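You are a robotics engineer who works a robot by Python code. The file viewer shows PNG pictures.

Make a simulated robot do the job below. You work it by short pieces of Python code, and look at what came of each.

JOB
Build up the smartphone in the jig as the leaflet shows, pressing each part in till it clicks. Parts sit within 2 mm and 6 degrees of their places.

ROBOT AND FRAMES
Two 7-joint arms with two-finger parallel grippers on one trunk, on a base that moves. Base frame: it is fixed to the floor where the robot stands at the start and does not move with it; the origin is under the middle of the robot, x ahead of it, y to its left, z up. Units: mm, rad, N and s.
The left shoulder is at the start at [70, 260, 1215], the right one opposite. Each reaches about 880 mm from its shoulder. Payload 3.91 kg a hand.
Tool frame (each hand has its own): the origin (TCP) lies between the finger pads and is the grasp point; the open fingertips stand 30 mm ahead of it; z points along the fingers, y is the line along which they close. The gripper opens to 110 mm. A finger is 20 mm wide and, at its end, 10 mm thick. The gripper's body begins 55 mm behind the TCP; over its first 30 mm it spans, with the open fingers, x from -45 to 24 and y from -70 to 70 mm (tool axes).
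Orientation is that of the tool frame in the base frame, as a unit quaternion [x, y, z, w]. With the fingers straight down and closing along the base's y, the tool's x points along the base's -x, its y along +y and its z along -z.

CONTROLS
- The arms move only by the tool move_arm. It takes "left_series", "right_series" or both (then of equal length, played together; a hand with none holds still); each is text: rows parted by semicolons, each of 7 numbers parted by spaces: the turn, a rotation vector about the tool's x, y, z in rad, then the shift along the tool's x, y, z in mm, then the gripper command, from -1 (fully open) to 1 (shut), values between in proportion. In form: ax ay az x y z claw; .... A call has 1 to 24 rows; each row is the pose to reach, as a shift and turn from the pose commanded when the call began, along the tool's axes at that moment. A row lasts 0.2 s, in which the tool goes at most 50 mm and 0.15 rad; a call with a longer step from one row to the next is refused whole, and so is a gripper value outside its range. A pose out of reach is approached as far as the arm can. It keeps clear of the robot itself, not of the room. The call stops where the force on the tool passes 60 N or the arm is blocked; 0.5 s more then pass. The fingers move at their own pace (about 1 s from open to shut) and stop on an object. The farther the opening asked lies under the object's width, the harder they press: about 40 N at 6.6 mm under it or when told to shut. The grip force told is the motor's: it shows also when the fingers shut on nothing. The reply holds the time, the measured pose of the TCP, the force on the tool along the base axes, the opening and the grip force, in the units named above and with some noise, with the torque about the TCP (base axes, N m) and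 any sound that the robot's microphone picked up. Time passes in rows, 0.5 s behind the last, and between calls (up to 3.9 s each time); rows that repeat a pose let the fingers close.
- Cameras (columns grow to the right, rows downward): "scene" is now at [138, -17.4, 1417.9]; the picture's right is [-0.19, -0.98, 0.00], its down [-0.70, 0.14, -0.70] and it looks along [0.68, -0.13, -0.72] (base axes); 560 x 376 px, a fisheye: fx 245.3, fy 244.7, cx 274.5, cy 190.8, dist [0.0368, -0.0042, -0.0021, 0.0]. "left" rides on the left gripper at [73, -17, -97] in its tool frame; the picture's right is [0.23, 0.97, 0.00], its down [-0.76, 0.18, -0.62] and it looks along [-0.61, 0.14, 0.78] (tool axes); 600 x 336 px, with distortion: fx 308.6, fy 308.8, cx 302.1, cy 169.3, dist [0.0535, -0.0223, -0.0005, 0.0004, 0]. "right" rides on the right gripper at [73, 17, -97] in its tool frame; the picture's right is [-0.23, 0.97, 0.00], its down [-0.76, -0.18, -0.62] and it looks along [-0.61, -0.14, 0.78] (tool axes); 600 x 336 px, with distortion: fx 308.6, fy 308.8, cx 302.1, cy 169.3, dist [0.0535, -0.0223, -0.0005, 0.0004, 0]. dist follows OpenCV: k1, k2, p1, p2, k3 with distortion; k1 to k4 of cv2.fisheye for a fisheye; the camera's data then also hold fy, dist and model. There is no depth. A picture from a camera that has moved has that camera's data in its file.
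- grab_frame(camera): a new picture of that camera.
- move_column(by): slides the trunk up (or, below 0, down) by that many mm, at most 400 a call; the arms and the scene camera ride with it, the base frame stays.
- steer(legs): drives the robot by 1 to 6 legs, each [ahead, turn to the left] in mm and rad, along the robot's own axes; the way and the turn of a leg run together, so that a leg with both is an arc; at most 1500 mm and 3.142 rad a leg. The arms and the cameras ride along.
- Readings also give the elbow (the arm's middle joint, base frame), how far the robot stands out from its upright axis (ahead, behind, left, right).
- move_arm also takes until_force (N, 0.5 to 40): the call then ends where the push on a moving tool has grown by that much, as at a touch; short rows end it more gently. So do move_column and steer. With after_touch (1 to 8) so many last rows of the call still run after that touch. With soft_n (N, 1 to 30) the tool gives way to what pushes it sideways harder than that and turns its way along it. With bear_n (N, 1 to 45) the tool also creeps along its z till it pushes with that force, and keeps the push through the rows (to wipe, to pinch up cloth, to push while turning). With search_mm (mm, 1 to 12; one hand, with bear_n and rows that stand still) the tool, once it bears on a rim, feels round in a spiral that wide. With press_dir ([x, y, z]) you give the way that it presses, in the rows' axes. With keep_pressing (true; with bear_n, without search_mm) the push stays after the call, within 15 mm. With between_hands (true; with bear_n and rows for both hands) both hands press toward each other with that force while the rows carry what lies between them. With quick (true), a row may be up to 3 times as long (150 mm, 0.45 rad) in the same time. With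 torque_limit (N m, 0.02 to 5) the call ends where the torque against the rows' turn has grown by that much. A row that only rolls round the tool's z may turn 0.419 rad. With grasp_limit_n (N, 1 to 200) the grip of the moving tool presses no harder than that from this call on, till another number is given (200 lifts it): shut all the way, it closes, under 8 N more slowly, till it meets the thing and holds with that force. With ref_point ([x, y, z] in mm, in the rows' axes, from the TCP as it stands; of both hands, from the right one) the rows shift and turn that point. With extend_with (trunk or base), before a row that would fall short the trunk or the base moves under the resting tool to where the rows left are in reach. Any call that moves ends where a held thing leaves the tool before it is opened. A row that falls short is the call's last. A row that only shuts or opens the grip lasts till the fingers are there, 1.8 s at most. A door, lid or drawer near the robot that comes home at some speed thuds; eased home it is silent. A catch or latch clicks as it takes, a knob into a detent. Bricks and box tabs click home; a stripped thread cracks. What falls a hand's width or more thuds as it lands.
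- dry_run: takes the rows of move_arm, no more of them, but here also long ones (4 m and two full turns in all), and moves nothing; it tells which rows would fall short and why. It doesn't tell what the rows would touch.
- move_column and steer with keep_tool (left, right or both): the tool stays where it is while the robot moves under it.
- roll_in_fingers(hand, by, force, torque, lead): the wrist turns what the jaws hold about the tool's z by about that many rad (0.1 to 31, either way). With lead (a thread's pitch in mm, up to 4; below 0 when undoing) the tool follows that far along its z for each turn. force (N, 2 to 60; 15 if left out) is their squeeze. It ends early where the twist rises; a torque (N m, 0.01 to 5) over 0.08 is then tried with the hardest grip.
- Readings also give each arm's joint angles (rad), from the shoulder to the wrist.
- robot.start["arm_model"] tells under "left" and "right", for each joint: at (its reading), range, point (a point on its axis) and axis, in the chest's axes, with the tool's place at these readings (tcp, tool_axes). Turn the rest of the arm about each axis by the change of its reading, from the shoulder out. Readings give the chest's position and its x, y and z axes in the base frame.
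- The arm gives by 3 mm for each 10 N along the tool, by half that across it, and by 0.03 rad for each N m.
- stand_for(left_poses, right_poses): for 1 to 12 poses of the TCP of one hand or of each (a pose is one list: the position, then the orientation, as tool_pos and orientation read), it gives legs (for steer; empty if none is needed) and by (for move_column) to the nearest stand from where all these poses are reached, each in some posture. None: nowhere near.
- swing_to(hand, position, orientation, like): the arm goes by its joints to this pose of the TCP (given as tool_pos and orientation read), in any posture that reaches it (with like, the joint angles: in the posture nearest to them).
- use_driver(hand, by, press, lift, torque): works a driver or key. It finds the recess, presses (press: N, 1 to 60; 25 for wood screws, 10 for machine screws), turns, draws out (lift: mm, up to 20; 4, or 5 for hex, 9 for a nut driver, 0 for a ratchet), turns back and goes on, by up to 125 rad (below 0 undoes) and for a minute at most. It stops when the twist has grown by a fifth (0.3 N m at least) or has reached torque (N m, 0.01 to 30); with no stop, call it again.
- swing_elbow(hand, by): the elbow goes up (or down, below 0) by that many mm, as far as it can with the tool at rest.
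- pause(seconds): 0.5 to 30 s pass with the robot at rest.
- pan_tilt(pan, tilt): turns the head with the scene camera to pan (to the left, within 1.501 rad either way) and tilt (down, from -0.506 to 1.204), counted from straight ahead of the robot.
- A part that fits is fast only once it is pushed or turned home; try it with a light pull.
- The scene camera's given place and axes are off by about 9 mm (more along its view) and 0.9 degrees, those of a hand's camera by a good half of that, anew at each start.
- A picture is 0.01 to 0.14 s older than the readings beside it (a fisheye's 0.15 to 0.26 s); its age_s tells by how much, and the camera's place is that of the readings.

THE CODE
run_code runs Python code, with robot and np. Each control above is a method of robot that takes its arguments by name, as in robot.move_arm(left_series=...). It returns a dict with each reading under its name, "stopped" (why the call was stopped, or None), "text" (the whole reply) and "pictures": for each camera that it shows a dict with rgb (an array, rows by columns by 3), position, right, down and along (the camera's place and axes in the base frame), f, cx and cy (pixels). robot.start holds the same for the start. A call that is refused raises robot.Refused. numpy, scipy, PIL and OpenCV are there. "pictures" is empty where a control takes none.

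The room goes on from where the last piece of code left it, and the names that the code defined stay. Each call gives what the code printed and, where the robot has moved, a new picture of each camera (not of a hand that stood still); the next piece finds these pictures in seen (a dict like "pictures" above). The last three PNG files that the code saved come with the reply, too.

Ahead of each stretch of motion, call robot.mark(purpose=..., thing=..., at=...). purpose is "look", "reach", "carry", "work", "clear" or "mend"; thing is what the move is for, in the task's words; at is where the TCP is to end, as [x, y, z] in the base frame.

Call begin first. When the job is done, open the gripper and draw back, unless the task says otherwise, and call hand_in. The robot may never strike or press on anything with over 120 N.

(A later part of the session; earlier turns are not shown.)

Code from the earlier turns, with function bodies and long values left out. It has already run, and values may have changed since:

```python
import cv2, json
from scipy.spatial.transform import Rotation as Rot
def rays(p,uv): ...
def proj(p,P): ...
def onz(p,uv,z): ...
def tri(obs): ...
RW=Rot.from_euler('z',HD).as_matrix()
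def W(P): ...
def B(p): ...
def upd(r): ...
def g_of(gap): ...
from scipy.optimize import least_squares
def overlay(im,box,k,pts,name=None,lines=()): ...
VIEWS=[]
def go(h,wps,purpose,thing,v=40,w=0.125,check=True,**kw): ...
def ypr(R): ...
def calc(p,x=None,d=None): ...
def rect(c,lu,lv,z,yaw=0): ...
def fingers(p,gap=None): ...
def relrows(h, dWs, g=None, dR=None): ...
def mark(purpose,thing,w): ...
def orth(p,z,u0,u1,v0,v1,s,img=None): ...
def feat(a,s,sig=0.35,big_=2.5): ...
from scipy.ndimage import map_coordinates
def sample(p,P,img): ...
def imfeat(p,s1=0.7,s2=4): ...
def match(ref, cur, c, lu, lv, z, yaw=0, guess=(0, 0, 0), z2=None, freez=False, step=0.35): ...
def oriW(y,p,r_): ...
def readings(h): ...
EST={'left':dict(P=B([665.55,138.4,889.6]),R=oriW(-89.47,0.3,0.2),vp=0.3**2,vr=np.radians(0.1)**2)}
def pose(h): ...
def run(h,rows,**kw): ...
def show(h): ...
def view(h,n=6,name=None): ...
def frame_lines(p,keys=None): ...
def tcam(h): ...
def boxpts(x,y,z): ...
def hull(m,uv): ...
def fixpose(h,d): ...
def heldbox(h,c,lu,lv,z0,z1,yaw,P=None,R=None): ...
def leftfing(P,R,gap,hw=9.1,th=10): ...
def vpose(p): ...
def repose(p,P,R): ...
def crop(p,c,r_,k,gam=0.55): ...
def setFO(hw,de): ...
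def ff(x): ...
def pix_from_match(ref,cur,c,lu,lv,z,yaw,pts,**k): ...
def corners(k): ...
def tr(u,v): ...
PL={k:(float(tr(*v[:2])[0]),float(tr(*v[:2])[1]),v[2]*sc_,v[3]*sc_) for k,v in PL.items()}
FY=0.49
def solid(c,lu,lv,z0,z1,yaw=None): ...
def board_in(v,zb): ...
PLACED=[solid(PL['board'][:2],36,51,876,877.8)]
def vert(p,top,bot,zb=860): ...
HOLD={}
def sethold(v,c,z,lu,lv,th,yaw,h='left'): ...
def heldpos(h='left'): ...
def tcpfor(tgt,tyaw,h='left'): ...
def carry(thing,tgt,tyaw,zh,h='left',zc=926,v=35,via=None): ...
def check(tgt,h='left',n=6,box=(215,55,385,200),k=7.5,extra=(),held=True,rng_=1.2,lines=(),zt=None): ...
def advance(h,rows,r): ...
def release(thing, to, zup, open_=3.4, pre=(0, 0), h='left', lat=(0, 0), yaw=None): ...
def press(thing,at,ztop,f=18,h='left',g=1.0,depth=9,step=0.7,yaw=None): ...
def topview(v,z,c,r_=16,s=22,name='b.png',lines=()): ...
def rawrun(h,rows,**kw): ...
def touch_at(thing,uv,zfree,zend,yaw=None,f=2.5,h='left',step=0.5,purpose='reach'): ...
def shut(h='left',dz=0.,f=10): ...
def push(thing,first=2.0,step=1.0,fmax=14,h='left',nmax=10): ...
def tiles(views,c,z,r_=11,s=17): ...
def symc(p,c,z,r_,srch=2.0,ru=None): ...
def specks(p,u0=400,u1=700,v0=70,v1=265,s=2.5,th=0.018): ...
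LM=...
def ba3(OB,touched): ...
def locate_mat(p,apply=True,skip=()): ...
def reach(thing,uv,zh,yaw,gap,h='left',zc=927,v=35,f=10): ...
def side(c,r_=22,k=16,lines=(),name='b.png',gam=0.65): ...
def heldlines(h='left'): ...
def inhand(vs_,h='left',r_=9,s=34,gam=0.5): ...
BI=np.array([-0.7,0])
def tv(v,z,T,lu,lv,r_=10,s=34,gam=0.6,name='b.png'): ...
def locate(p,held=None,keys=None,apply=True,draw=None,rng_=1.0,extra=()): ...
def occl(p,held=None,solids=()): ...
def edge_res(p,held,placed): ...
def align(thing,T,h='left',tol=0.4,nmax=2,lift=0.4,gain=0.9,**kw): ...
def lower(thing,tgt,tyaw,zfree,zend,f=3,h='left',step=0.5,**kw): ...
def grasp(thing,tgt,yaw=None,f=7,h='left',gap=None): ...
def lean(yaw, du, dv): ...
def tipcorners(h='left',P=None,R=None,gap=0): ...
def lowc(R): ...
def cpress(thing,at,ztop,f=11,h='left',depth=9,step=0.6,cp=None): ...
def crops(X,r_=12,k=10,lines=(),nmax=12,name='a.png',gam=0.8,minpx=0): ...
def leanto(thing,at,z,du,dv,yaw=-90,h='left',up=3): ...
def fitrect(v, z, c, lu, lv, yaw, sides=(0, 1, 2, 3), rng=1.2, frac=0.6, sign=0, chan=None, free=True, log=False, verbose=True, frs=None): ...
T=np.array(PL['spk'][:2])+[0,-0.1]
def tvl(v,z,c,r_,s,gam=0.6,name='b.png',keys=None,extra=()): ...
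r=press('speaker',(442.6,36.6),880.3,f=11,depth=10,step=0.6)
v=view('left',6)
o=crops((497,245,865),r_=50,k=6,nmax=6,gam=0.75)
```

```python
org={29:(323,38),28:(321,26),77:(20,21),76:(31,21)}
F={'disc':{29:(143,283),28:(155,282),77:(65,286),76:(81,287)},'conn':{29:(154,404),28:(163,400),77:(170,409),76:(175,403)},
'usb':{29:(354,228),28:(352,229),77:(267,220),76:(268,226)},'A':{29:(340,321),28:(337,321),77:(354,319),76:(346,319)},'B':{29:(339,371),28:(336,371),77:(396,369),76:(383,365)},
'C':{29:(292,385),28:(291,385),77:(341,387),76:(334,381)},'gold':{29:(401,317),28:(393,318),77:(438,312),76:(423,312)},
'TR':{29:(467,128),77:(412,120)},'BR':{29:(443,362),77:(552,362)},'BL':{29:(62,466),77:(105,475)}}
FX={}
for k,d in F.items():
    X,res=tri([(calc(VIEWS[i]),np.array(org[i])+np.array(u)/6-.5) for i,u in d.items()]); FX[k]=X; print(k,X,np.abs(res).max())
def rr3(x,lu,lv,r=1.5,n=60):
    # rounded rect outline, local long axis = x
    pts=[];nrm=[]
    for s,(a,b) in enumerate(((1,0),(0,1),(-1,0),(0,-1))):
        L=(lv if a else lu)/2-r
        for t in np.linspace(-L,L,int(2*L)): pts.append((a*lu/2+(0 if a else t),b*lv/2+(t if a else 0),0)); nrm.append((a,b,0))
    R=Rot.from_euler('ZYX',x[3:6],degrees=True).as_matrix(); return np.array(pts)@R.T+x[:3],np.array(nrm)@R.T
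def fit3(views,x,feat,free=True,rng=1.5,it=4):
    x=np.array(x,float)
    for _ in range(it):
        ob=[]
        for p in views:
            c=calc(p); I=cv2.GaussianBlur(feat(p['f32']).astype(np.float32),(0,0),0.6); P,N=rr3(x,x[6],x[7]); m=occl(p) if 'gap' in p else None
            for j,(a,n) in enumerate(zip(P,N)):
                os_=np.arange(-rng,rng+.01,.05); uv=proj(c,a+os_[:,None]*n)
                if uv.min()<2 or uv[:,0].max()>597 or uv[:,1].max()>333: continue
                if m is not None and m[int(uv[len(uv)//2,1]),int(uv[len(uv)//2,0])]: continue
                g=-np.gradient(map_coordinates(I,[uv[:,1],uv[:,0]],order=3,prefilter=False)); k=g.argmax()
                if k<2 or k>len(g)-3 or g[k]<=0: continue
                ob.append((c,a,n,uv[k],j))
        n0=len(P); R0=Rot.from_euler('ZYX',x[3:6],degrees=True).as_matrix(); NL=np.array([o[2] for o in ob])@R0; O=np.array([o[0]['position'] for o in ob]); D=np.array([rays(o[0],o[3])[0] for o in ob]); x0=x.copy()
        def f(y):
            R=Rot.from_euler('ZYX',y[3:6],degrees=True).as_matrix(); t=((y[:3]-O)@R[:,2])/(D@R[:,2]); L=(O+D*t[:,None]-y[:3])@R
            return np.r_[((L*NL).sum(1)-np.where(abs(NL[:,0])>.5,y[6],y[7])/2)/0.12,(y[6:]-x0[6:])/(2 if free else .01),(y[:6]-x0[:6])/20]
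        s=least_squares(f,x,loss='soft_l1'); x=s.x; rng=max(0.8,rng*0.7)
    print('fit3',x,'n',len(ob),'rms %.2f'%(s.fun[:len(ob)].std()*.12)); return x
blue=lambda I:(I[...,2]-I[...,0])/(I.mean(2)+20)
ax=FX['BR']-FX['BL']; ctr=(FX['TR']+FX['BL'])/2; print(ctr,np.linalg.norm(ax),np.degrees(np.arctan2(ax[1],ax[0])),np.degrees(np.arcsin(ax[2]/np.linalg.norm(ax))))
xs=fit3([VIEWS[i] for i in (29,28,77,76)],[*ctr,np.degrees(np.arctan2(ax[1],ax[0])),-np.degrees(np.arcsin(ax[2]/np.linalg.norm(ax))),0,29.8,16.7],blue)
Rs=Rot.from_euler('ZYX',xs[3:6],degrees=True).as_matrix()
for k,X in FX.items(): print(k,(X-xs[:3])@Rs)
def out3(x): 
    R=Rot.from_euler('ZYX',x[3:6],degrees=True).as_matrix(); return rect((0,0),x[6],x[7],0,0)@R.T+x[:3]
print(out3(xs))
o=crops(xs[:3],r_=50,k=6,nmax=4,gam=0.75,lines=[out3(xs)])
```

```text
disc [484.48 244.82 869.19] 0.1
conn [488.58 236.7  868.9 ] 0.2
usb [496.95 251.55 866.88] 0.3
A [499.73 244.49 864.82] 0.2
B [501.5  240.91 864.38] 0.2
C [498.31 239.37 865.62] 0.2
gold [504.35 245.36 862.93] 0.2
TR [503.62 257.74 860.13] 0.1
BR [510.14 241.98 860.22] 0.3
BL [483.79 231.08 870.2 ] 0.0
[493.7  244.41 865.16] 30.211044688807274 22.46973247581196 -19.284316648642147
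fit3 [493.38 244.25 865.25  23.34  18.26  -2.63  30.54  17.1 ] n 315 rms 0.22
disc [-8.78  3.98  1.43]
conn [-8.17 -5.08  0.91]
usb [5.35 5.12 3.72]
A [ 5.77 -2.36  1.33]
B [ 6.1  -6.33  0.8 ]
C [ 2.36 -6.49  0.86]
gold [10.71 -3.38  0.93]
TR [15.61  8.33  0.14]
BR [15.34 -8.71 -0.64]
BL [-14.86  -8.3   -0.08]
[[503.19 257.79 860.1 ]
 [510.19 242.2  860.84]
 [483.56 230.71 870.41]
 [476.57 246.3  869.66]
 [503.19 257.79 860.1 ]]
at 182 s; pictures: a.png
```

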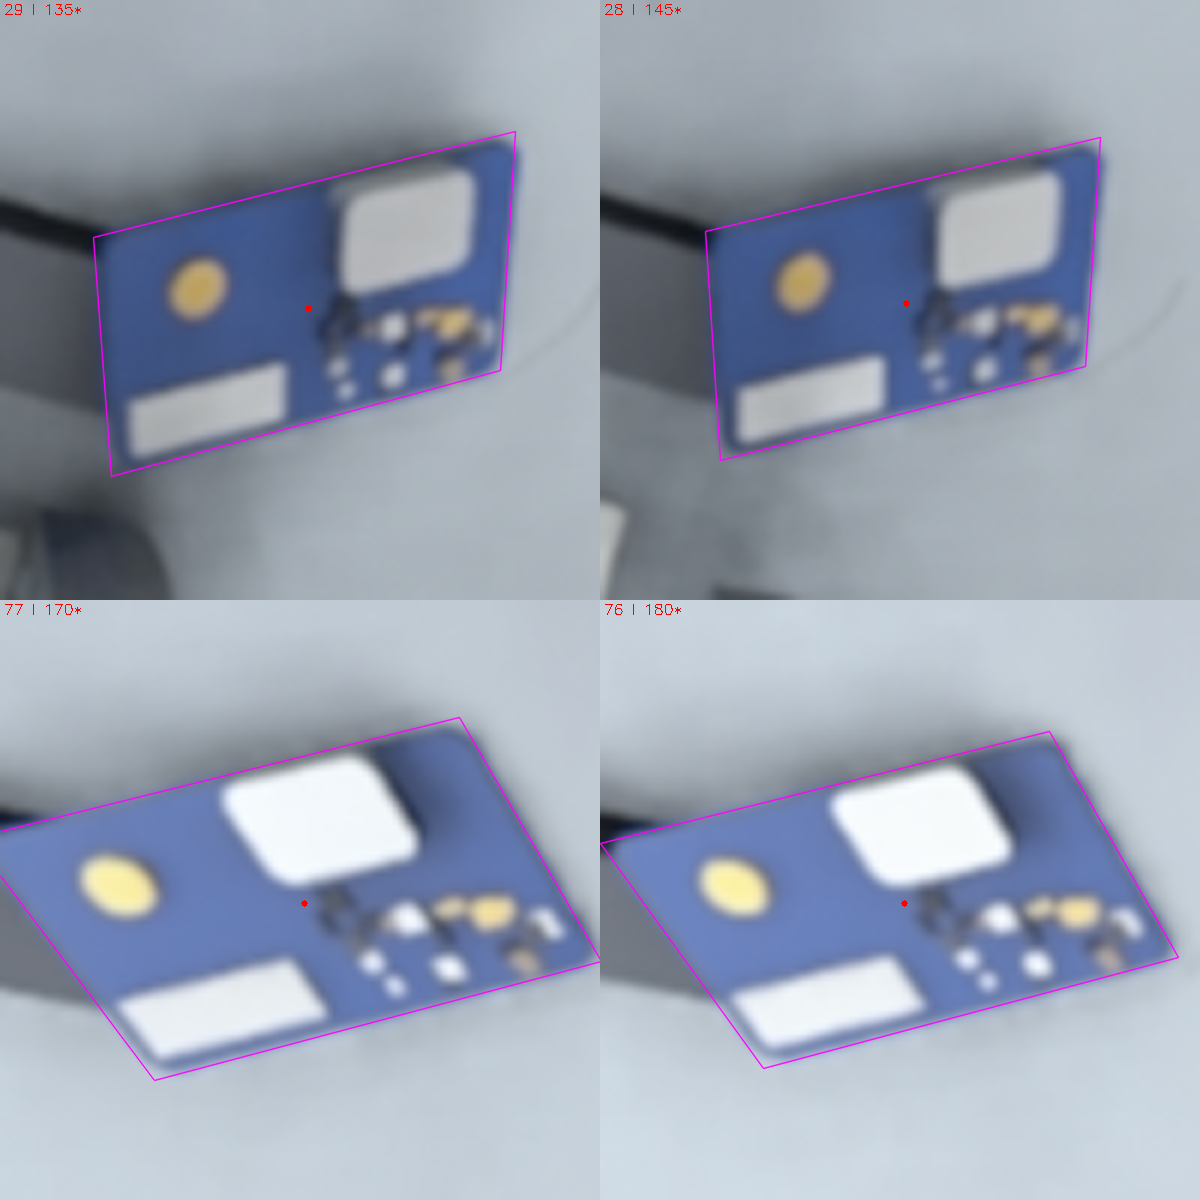

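```python
LM.pop('subdot',None)
def Rloc(x): return Rot.from_euler('ZYX',x[3:6],degrees=True).as_matrix()
xs0=xs.copy(); xg=xs.copy(); xg[5]=-0.7
Rg=RW@Rloc(xg)@np.diag([1,-1,-1.]); print(ypr(Rg))
def subtcp(x,lx,dz): return B(x[:3]+Rloc(x)@np.array([lx,0,30+dz]))
Ph=subtcp(xg,-2,9); print(W(Ph), tipcorners(P=subtcp(xg,-2,-1),R=Rg,gap=25))
p=W(pose('left')[0]); d=W(Ph)[:2]-p[:2]; n=d/np.linalg.norm(d)
go('left',[(B([*p[:2],918]),None,None),(B([*(p[:2]+n*12),928]),None,None),(subtcp(xg,-2,28)-B([*(n*10),0])+B([0,0,0]),Rg,g_of(25)),(Ph,None,None)],'reach','sub-board',v=35,grasp_limit_n=8)
v=view('left',8,'sb1'); locate_mat(v); show('left')
x1=fit3([v],xg,blue,free=False)
c=calc(v); overlay(np.clip((v['f32']/255)**0.75*255,0,255).astype(np.uint8),(215,55,385,200),7,[],'a.png',lines=[proj(c,out3(xg)),proj(c,tipcorners(gap=25))])
```

```text
[-156.66  -18.26    0.7 ]
[502.66 248.78 902.91] [[509.12 225.66 862.16]
 [490.5  268.37 861.62]
 [473.58 261.07 867.7 ]
 [492.2  218.36 868.24]
 [509.12 225.66 862.16]]
left W [502.92 249.8  902.2 ] ypr [-156.82  -18.36    0.61] inn [ 0.34  1.33 -0.93] F [1.0, 0.1, 0.5] gap 24.8 gf 0.0 t 185.1 
mat fix: dust 3 marks 4 rms 0.22 d [-0.33  0.79  0.93] [-0.04  0.02  0.  ] sd [0.15 0.36 0.42]
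left W [502.59 250.59 903.13] ypr [-156.83  -18.39    0.64] inn [ 0.34  1.33 -0.93] F [1.0, 0.1, 0.5] gap 24.8 gf 0.0 t 185.1 
fit3 [493.04 244.   865.04  22.5   19.63  -0.79  30.54  17.1 ] n 71 rms 0.19
at 185 s; pictures: scene, left, a.png
```

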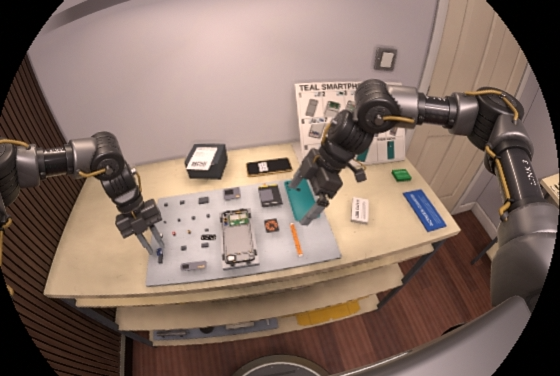

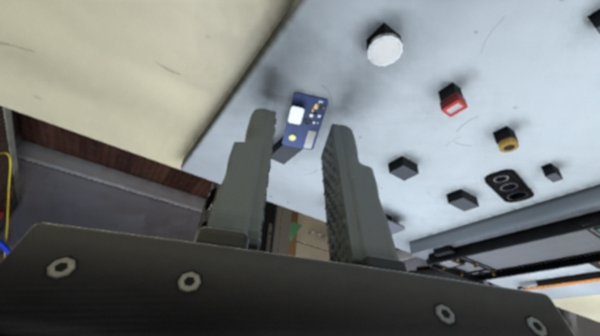

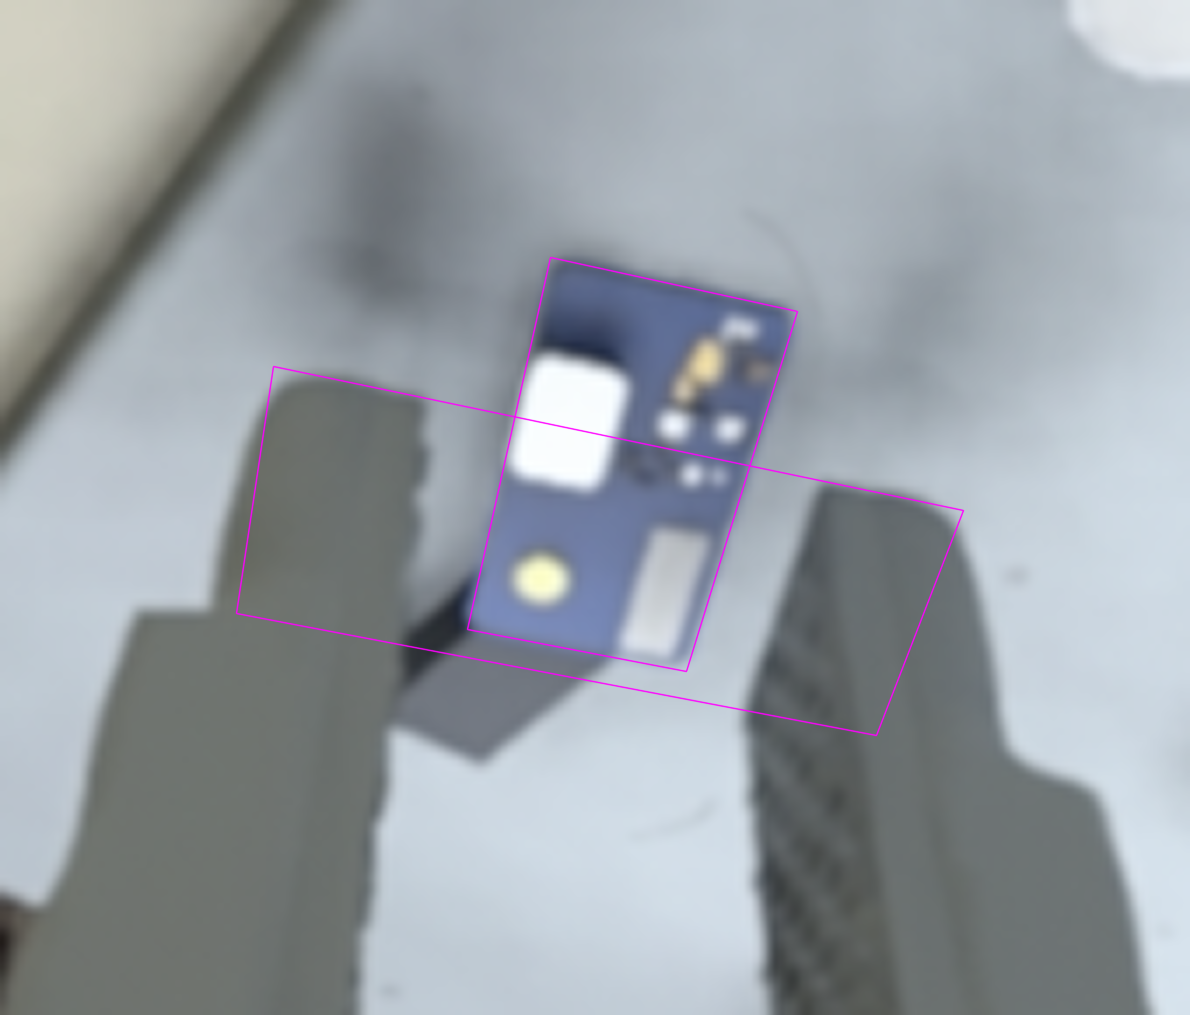

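```python
U={'disc':(541,579),'conn':(663,593),'usb':(568,422),'A':(673,425),'B':(729,429),'C':(717,476),'gold':(706,361)}
for k,u in U.items():
    q=np.array((215,55))+np.array(u)/7-.5; print(k,q-proj(calc(v),[FX[k]])[0])
xa=fit3([VIEWS[i] for i in (29,28,77,76)]+[v,v],xg,blue); print(out3(xa))
# stand top
for z in (866.5,867.5):
    print(z,onz(calc(v),np.array((215,55))+np.array([(481,763),(392,722),(610,660),(470,612)])/7-.5,z))
    print(z,onz(calc(VIEWS[29]),np.array((323,38))+np.array([(0,245),(45,248),(0,398),(50,406)])/6-.5,z))
```

```text
disc [-0.26 -0.02]
conn [-0.26 -0.18]
usb [ 0.18 -0.2 ]
A [-0.25 -0.01]
B [-0.29 -0.08]
C [-0.36 -0.04]
gold [-0.11 -0.22]
fit3 [493.36 244.27 865.35  23.11  18.67  -2.44  30.59  17.08] n 454 rms 0.22
[[503.23 257.76 860.11]
 [510.14 242.16 860.8 ]
 [483.49 230.78 870.59]
 [476.57 246.39 869.9 ]
 [503.23 257.76 860.11]]
866.5 [[457.81 233.29 866.5 ]
 [457.99 242.25 866.5 ]
 [476.76 233.37 866.5 ]
 [474.66 245.21 866.5 ]]
866.5 [[475.03 243.54 866.5 ]
 [477.98 244.21 866.5 ]
 [478.69 233.04 866.5 ]
 [482.29 233.48 866.5 ]]
867.5 [[459.11 234.02 867.5 ]
 [459.28 242.88 867.5 ]
 [477.87 234.09 867.5 ]
 [475.79 245.81 867.5 ]]
867.5 [[474.85 243.91 867.5 ]
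 [477.77 244.57 867.5 ]
 [478.48 233.5  867.5 ]
 [482.05 233.93 867.5 ]]
at 185 s; pictures: none, as the robot has not moved
```

```python
xg=xa.copy(); xg[5]=-0.9
def moveto(thing,Pt,purpose,h='left',fr=(0.5,0.88,1,1),g=None,**kw):
    P,R=pose(h); d=W(Pt)-W(P); mark(purpose,thing,W(Pt))
    r=run(h,relrows(h,[d*f for f in fr],g=g),**kw); show(h); return r
def inloc(x,h='left',gap=16.6):
    return (tipcorners(h,gap=gap-21.6)[:4]-x[:3])@Rloc(x)
moveto('sub-board',subtcp(xg,-2,-0.7),'reach')
v=view('left',8,'sb2'); locate_mat(v); show('left')
def featfix(v,FXs,x,h='left'):
    ob=[]
    for k,r_ in (('disc',2.6),('A',1.5),('B',1.5),('usb',4.0)):
        o=symc(v,FXs[k][:2],FXs[k][2],r_,srch=1.2)
        if o is not None: print(k,o[0]-FXs[k][:2],'%.2f'%o[1])
featfix(v,FX,xg)
x1=fit3([v],xa,blue,free=False)
print(inloc(xa)); print(inloc(x1))
c=calc(v); overlay(np.clip((v['f32']/255)**0.75*255,0,255).astype(np.uint8),(215,55,385,200),7,[],'a.png',lines=[proj(c,out3(xa)),proj(c,tipcorners(gap=25))])
```

```text
left W [500.09 247.65 893.56] ypr [-156.83  -18.39    0.64] inn [ 0.07  0.03 -0.45] F [0.5, 0.1, -0.9] gap 24.8 gf 0.0 t 186.1 
mat fix: dust 3 marks 4 rms 0.22 d [-0.11  0.08 -0.15] [-0.02  0.03 -0.  ] sd [0.13 0.32 0.35]
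left W [499.98 247.73 893.41] ypr [-156.84  -18.42    0.65] inn [ 0.07  0.03 -0.45] F [0.5, 0.1, -0.9] gap 24.8 gf 0.0 t 186.1 
disc [-0.36  0.02] 0.03
A [-0.12  0.09] 0.01
B [-0.19  0.18] 0.01
usb [-0.85 -0.3 ] 0.00
fit3 [493.27 244.21 865.38  22.38  19.47  -0.92  30.59  17.08] n 65 rms 0.14
[[  7.91  -8.02  -1.24]
 [  7.89   8.57  -0.72]
 [-11.51   8.56  -0.81]
 [-11.49  -8.03  -1.32]]
[[  8.12  -7.94  -0.87]
 [  7.91   8.66  -0.87]
 [-11.48   8.41  -1.23]
 [-11.27  -8.18  -1.23]]
at 186 s; pictures: scene, left, a.png
```

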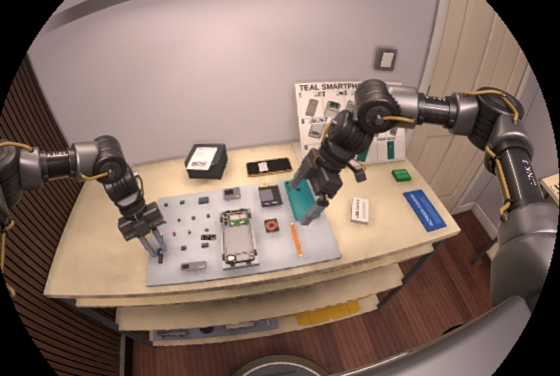

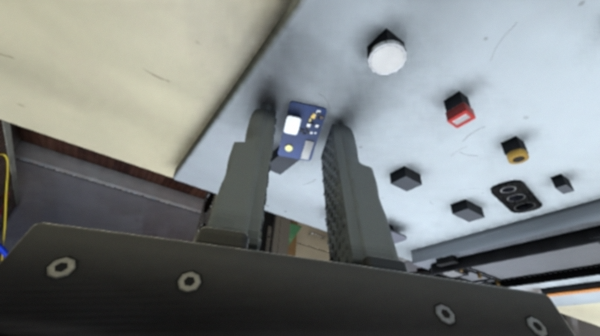

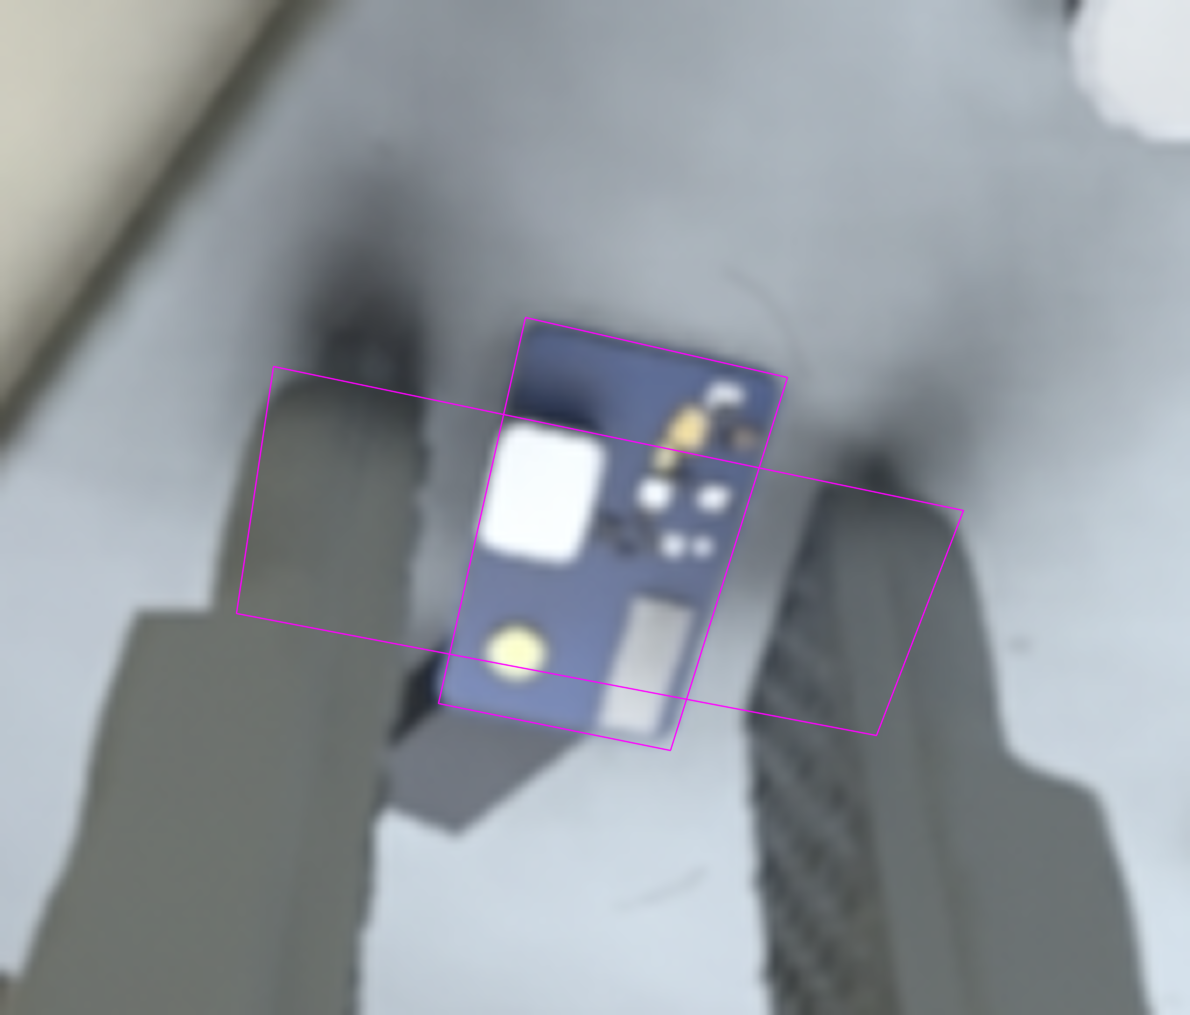

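```python
Vp=v; mark('reach','sub-board',W(pose('left')[0]))
shut(f=8)
v=view('left',8,'sb3'); locate_mat(v); show('left'); Vg=v
featfix(v,FX,xg)
c=calc(v); overlay(np.clip((v['f32']/255)**0.65*255,0,255).astype(np.uint8),(240,80,360,180),10,[proj(c,[X])[0] for X in FX.values()],'a.png',lines=[proj(c,out3(xa))])
```

```text
left W [500.47 247.61 893.13] ypr [-156.86  -18.44    0.65] inn [ 1.5  -0.35 -0.85] F [-1.1, 0.4, 0.2] gap 16.8 gf 10.5 t 187.6 
mat fix: dust 4 marks 3 rms 0.18 d [ 0.24 -0.02 -0.57] [-0.02  0.05  0.02] sd [0.11 0.24 0.28]
left W [500.71 247.59 892.56] ypr [-156.83  -18.49    0.65] inn [ 1.5  -0.35 -0.85] F [-1.1, 0.4, 0.2] gap 16.8 gf 10.5 t 187.6 
A [ 0.18 -0.02] 0.00
at 188 s; pictures: scene, left, a.png
```

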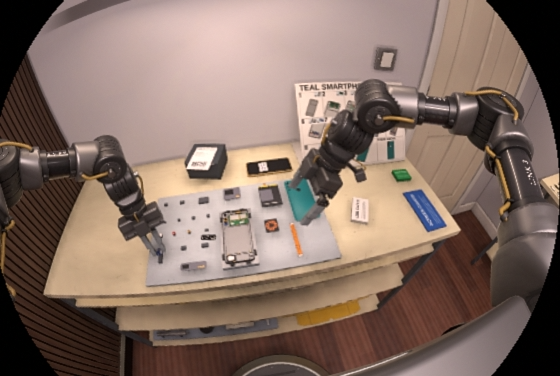

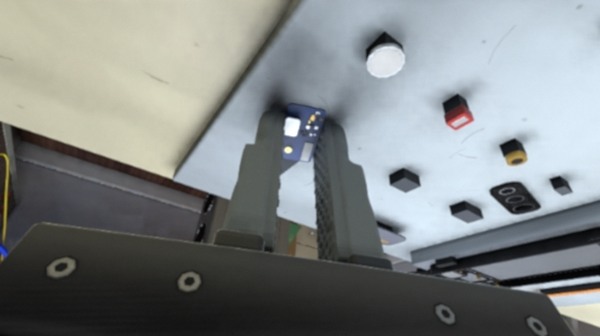

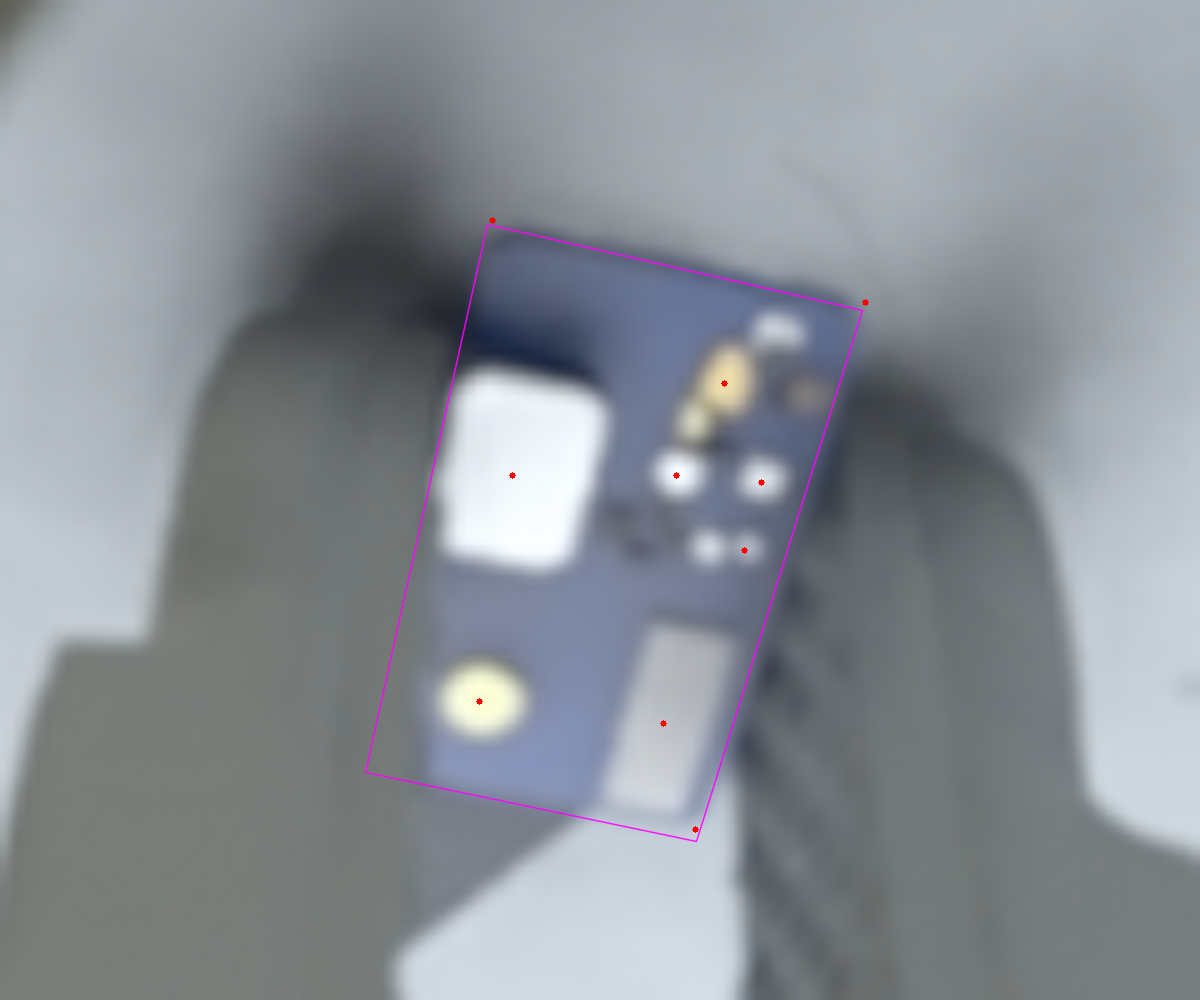

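```python
P,R=vpose(Vg); xb=xg.copy(); xb[:3]+=Rloc(xb)@[0.2,0,0]; xb[3]=22.9; xb[4]=18.9
Rin=R.T@RW@Rloc(xb); cin=R.T@(B(xb[:3])-P); print(cin,Rot.from_matrix(np.diag([1,-1,-1])@Rin).as_euler('ZYX',degrees=True))
box=np.array([cin+Rin@np.array([a*15.8,b*9,z]) for a in(1,-1) for b in(1,-1) for z in(-.6,3.6)])
HOLD['left']=dict(c=cin,yaw=xb[3]-90-ypr(R)[0],box=box,lu=16.8,lv=30,th=0.8)
FIN={k:R.T@(B(X)-P) for k,X in FX.items()}
T=np.array(PL['sub'][:2])
carry('sub-board',T+0.2*np.array(BI),FY,917,zc=928)
v=check(T,box=(215,60,385,200),k=7)
P,R=pose('left'); print({k:W(P+R@q) for k,q in FIN.items()})
c=calc(v); overlay(np.clip((v['f32']/255)**0.65*255,0,255).astype(np.uint8),(240,80,360,180),10,[proj(c,[W(P+R@q)])[0] for q in FIN.values()],'b.png',lines=[proj(c,rect(heldpos()[0],16.8,30,heldpos()[0][2],heldpos()[1]))])
```

```text
[ 1.18 -0.16 28.36] [-0.25  0.42 -0.17]
left W [439.33  13.85 916.27] ypr [-89.36  -0.    -0.01] inn [-0.56  0.76 -0.95] F [-0.1, 0.2, 0.4] gap 16.8 gf 10.6 t 190.7 
locate n 91 (u 37 ) rms 0.07 d [-0.22  0.08  0.59] [ 0.04 -0.04 -0.02]
  coarse [ 0.1 -0.8] total [-0.12 -0.72  0.59]
left W [439.22  13.13 916.86] ypr [-89.38   0.03   0.03] inn [-0.56  0.76 -0.95] F [-0.1, 0.2, 0.4] gap 16.8 gf 10.6 t 190.7 
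held [439.06  14.33 888.5 ] yaw 0.35 err [-0.67 -0.12]
{'disc': array([435.17,   5.33, 889.66]), 'conn': array([444.24,   6.07, 889.47]), 'usb': array([433.76,  19.43, 891.97]), 'A': array([441.32,  19.96, 889.86]), 'B': array([445.29,  20.35, 889.47]), 'C': array([445.5 ,  16.61, 889.52]), 'gold': array([442.28,  24.92, 889.52]), 'TR': array([430.54,  29.67, 888.32]), 'BR': array([447.6 ,  29.63, 888.16]), 'BL': array([447.58,  -0.58, 888.56])}
at 191 s; pictures: scene, left, a.png, b.png
```

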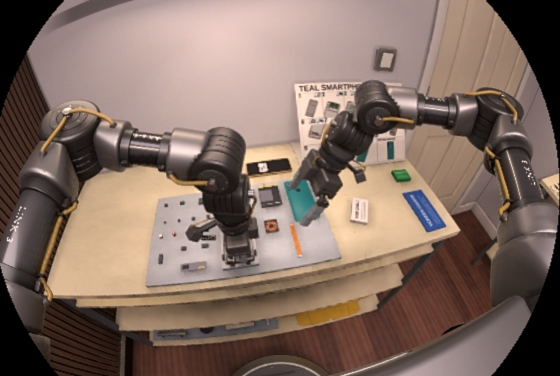

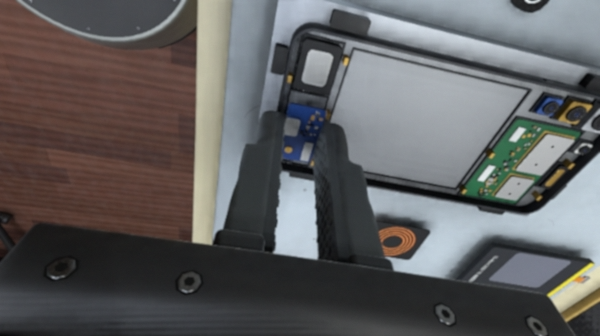

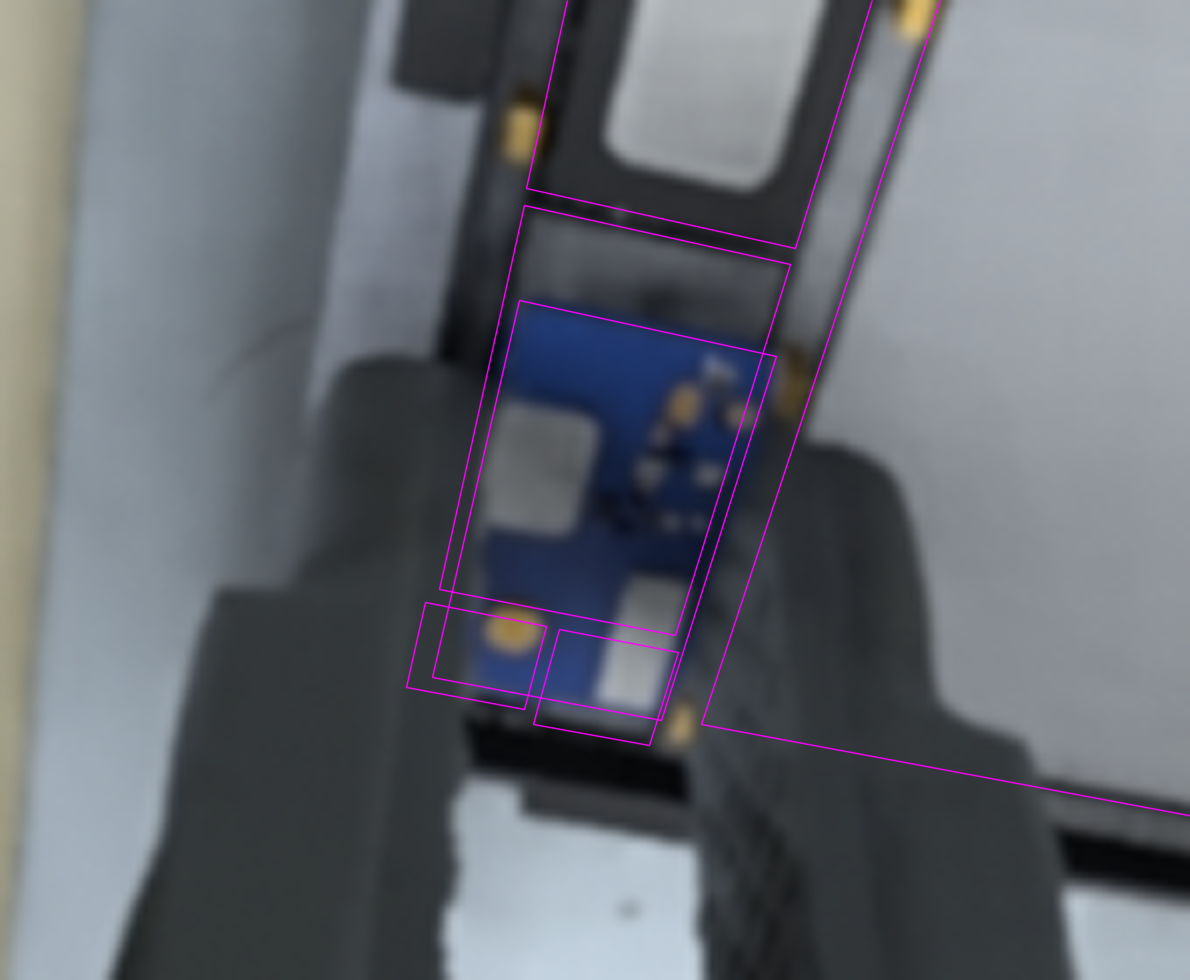

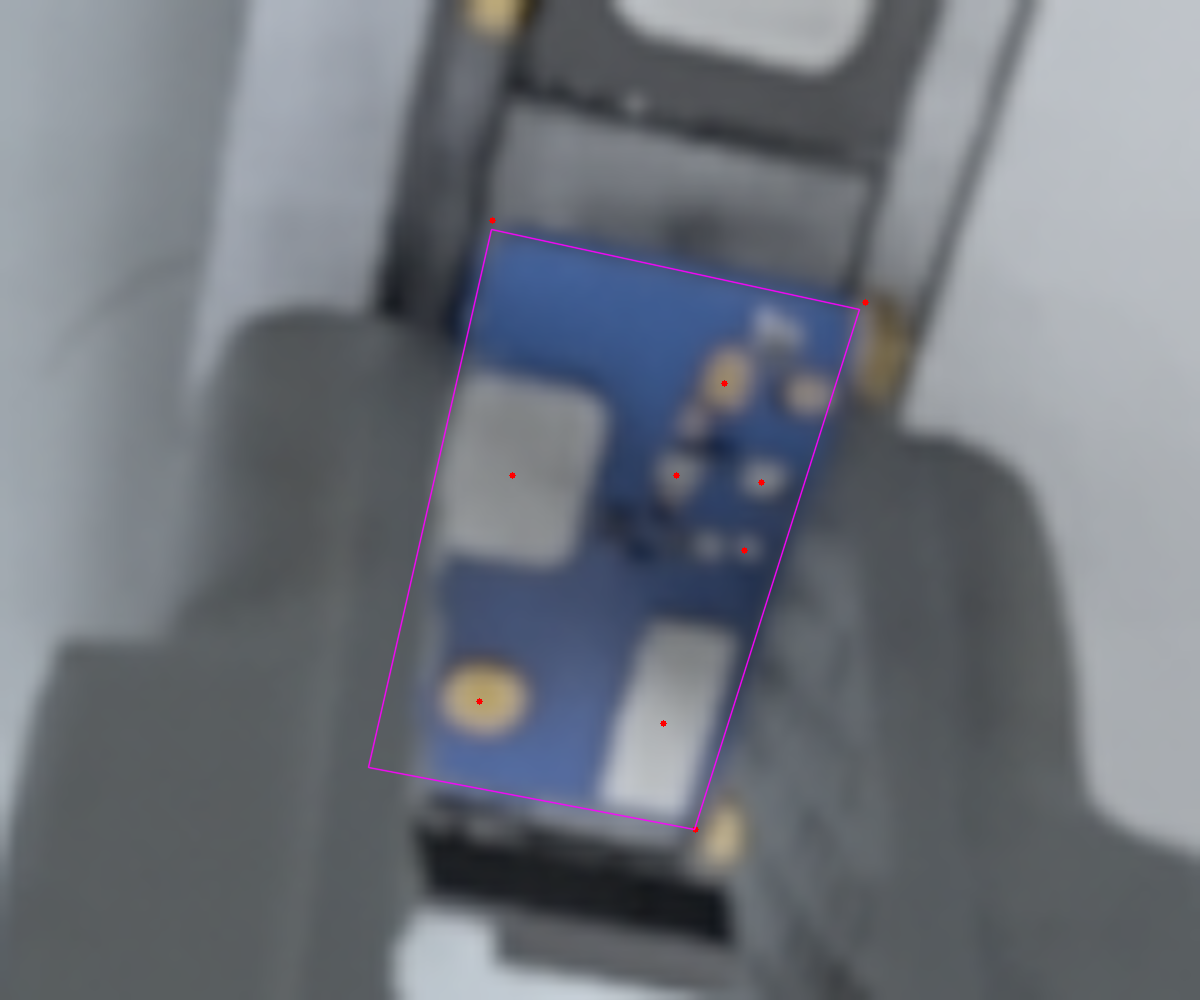

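```python
HOLD['left']['c']=HOLD['left']['c']+[0.12,0.1,0]
lower('sub-board',T+[-0.2,0],FY,883.3,879.5,f=2.5)
v=check(T,box=(215,60,385,200),k=7)
```

```text
left W [439.8   13.2  910.71] ypr [-89.4    0.02   0.03] inn [ 1.12  0.39 -0.17] F [-0.1, 0.3, 0.5] gap 16.8 gf 10.5 t 192.9 STOP stopped in row 8 (left hand): the force on the tool changed 
locate n 90 (u 38 ) rms 0.05 d [-0.77  0.66  1.24] [ 0.02 -0.06 -0.1 ]
  coarse [ 1.2 -1.7] total [ 0.43 -1.04  1.24]
left W [440.24  12.17 911.95] ypr [-89.5    0.04   0.09] inn [ 1.12  0.39 -0.17] F [-0.1, 0.3, 0.5] gap 16.8 gf 10.5 t 192.9 STOP stopped in row 8 (left hand): the force on the tool changed 
held [440.21  13.49 883.59] yaw 0.23 err [ 0.48 -0.96]
at 193 s; pictures: scene, left, a.png
```

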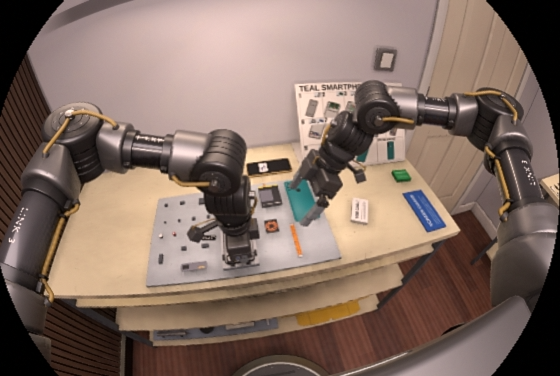

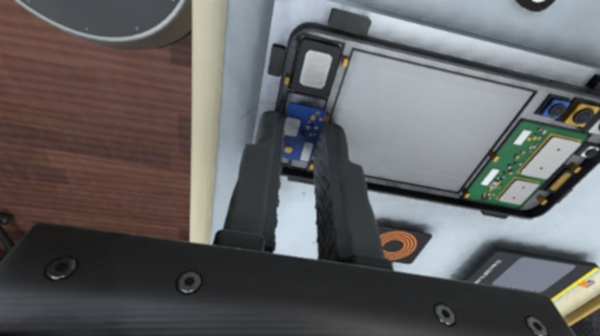

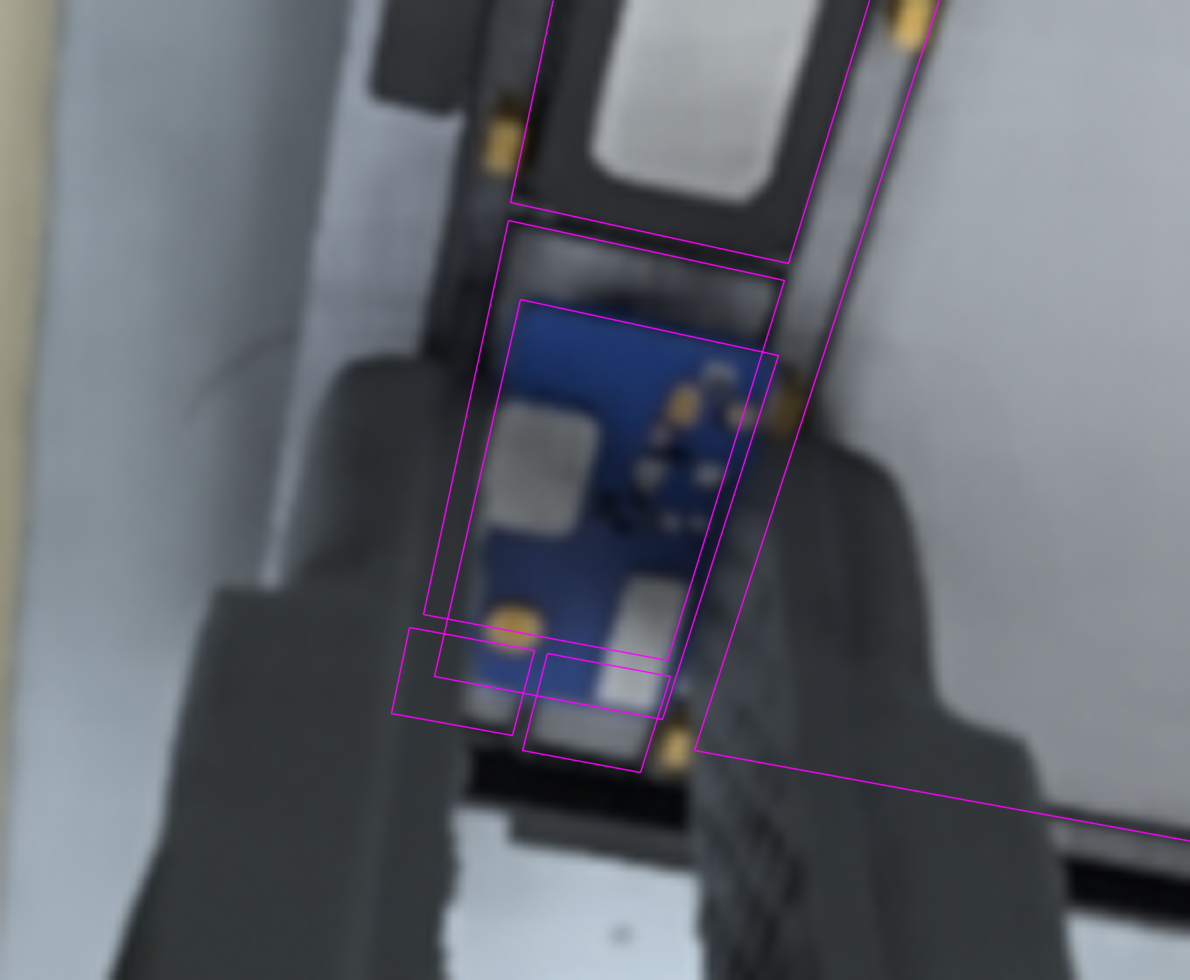

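```python
v=align('sub-board',T+[-0.1,0],nmax=1,gain=0.9,box=(215,60,385,200),k=7)
```

```text
locate n 92 (u 29 ) rms 0.09 d [ 0.37 -0.32 -0.01] [-0.01  0.02  0.13]
  coarse [-1. -0.] total [-0.63 -0.32 -0.01]
left W [439.01  12.89 912.22] ypr [-89.37  -0.     0.07] inn [-0.44  1.06 -0.72] F [0.7, -0.5, 0.6] gap 16.8 gf 10.2 t 193.6 
held [438.97  14.19 883.86] yaw 0.36 err [-0.66 -0.26]
at 194 s; pictures: scene, a.png
```

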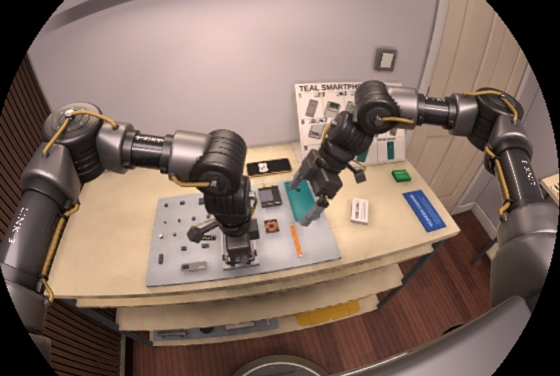

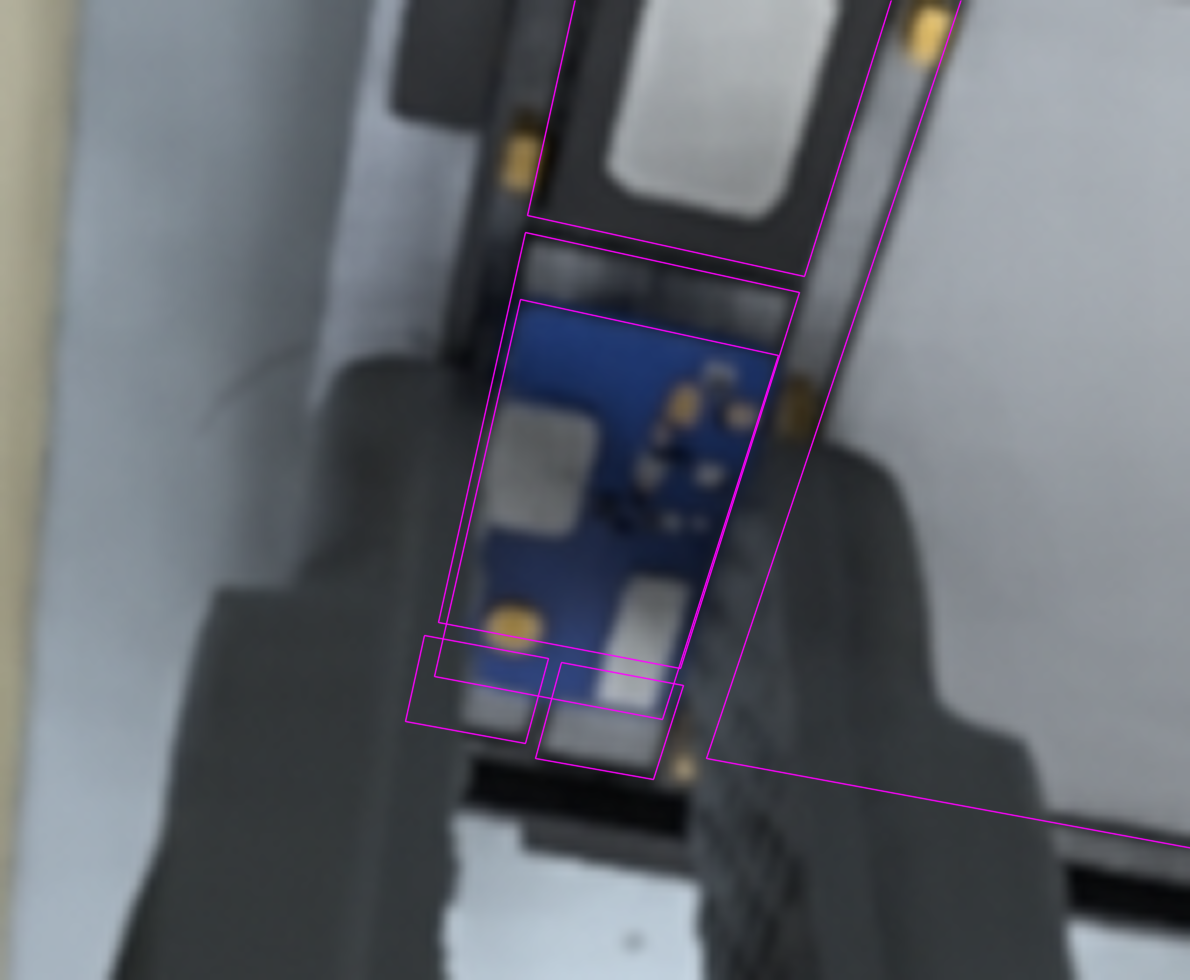

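```python
mark('carry','sub-board',W(pose('left')[0])+[0.5,0.15,0])
run('left',relrows('left',[[0.25,0.08,0],[0.5,0.15,0]])); v=check(T,n=4,box=(215,60,385,200),k=7)
```

```text
locate n 97 (u 32 ) rms 0.10 d [ 0.24 -0.18  0.15] [ 0.   -0.01  0.06]
  coarse [ 0.2 -0. ] total [ 0.44 -0.18  0.15]
left W [439.94  13.   912.16] ypr [-89.34  -0.01   0.06] inn [-0.02  0.82 -1.24] F [-1.1, 0.4, 0.4] gap 16.8 gf 10.1 t 194.2 
held [439.89  14.3  883.79] yaw 0.39 err [ 0.16 -0.15]
at 194 s; pictures: scene, a.png
```

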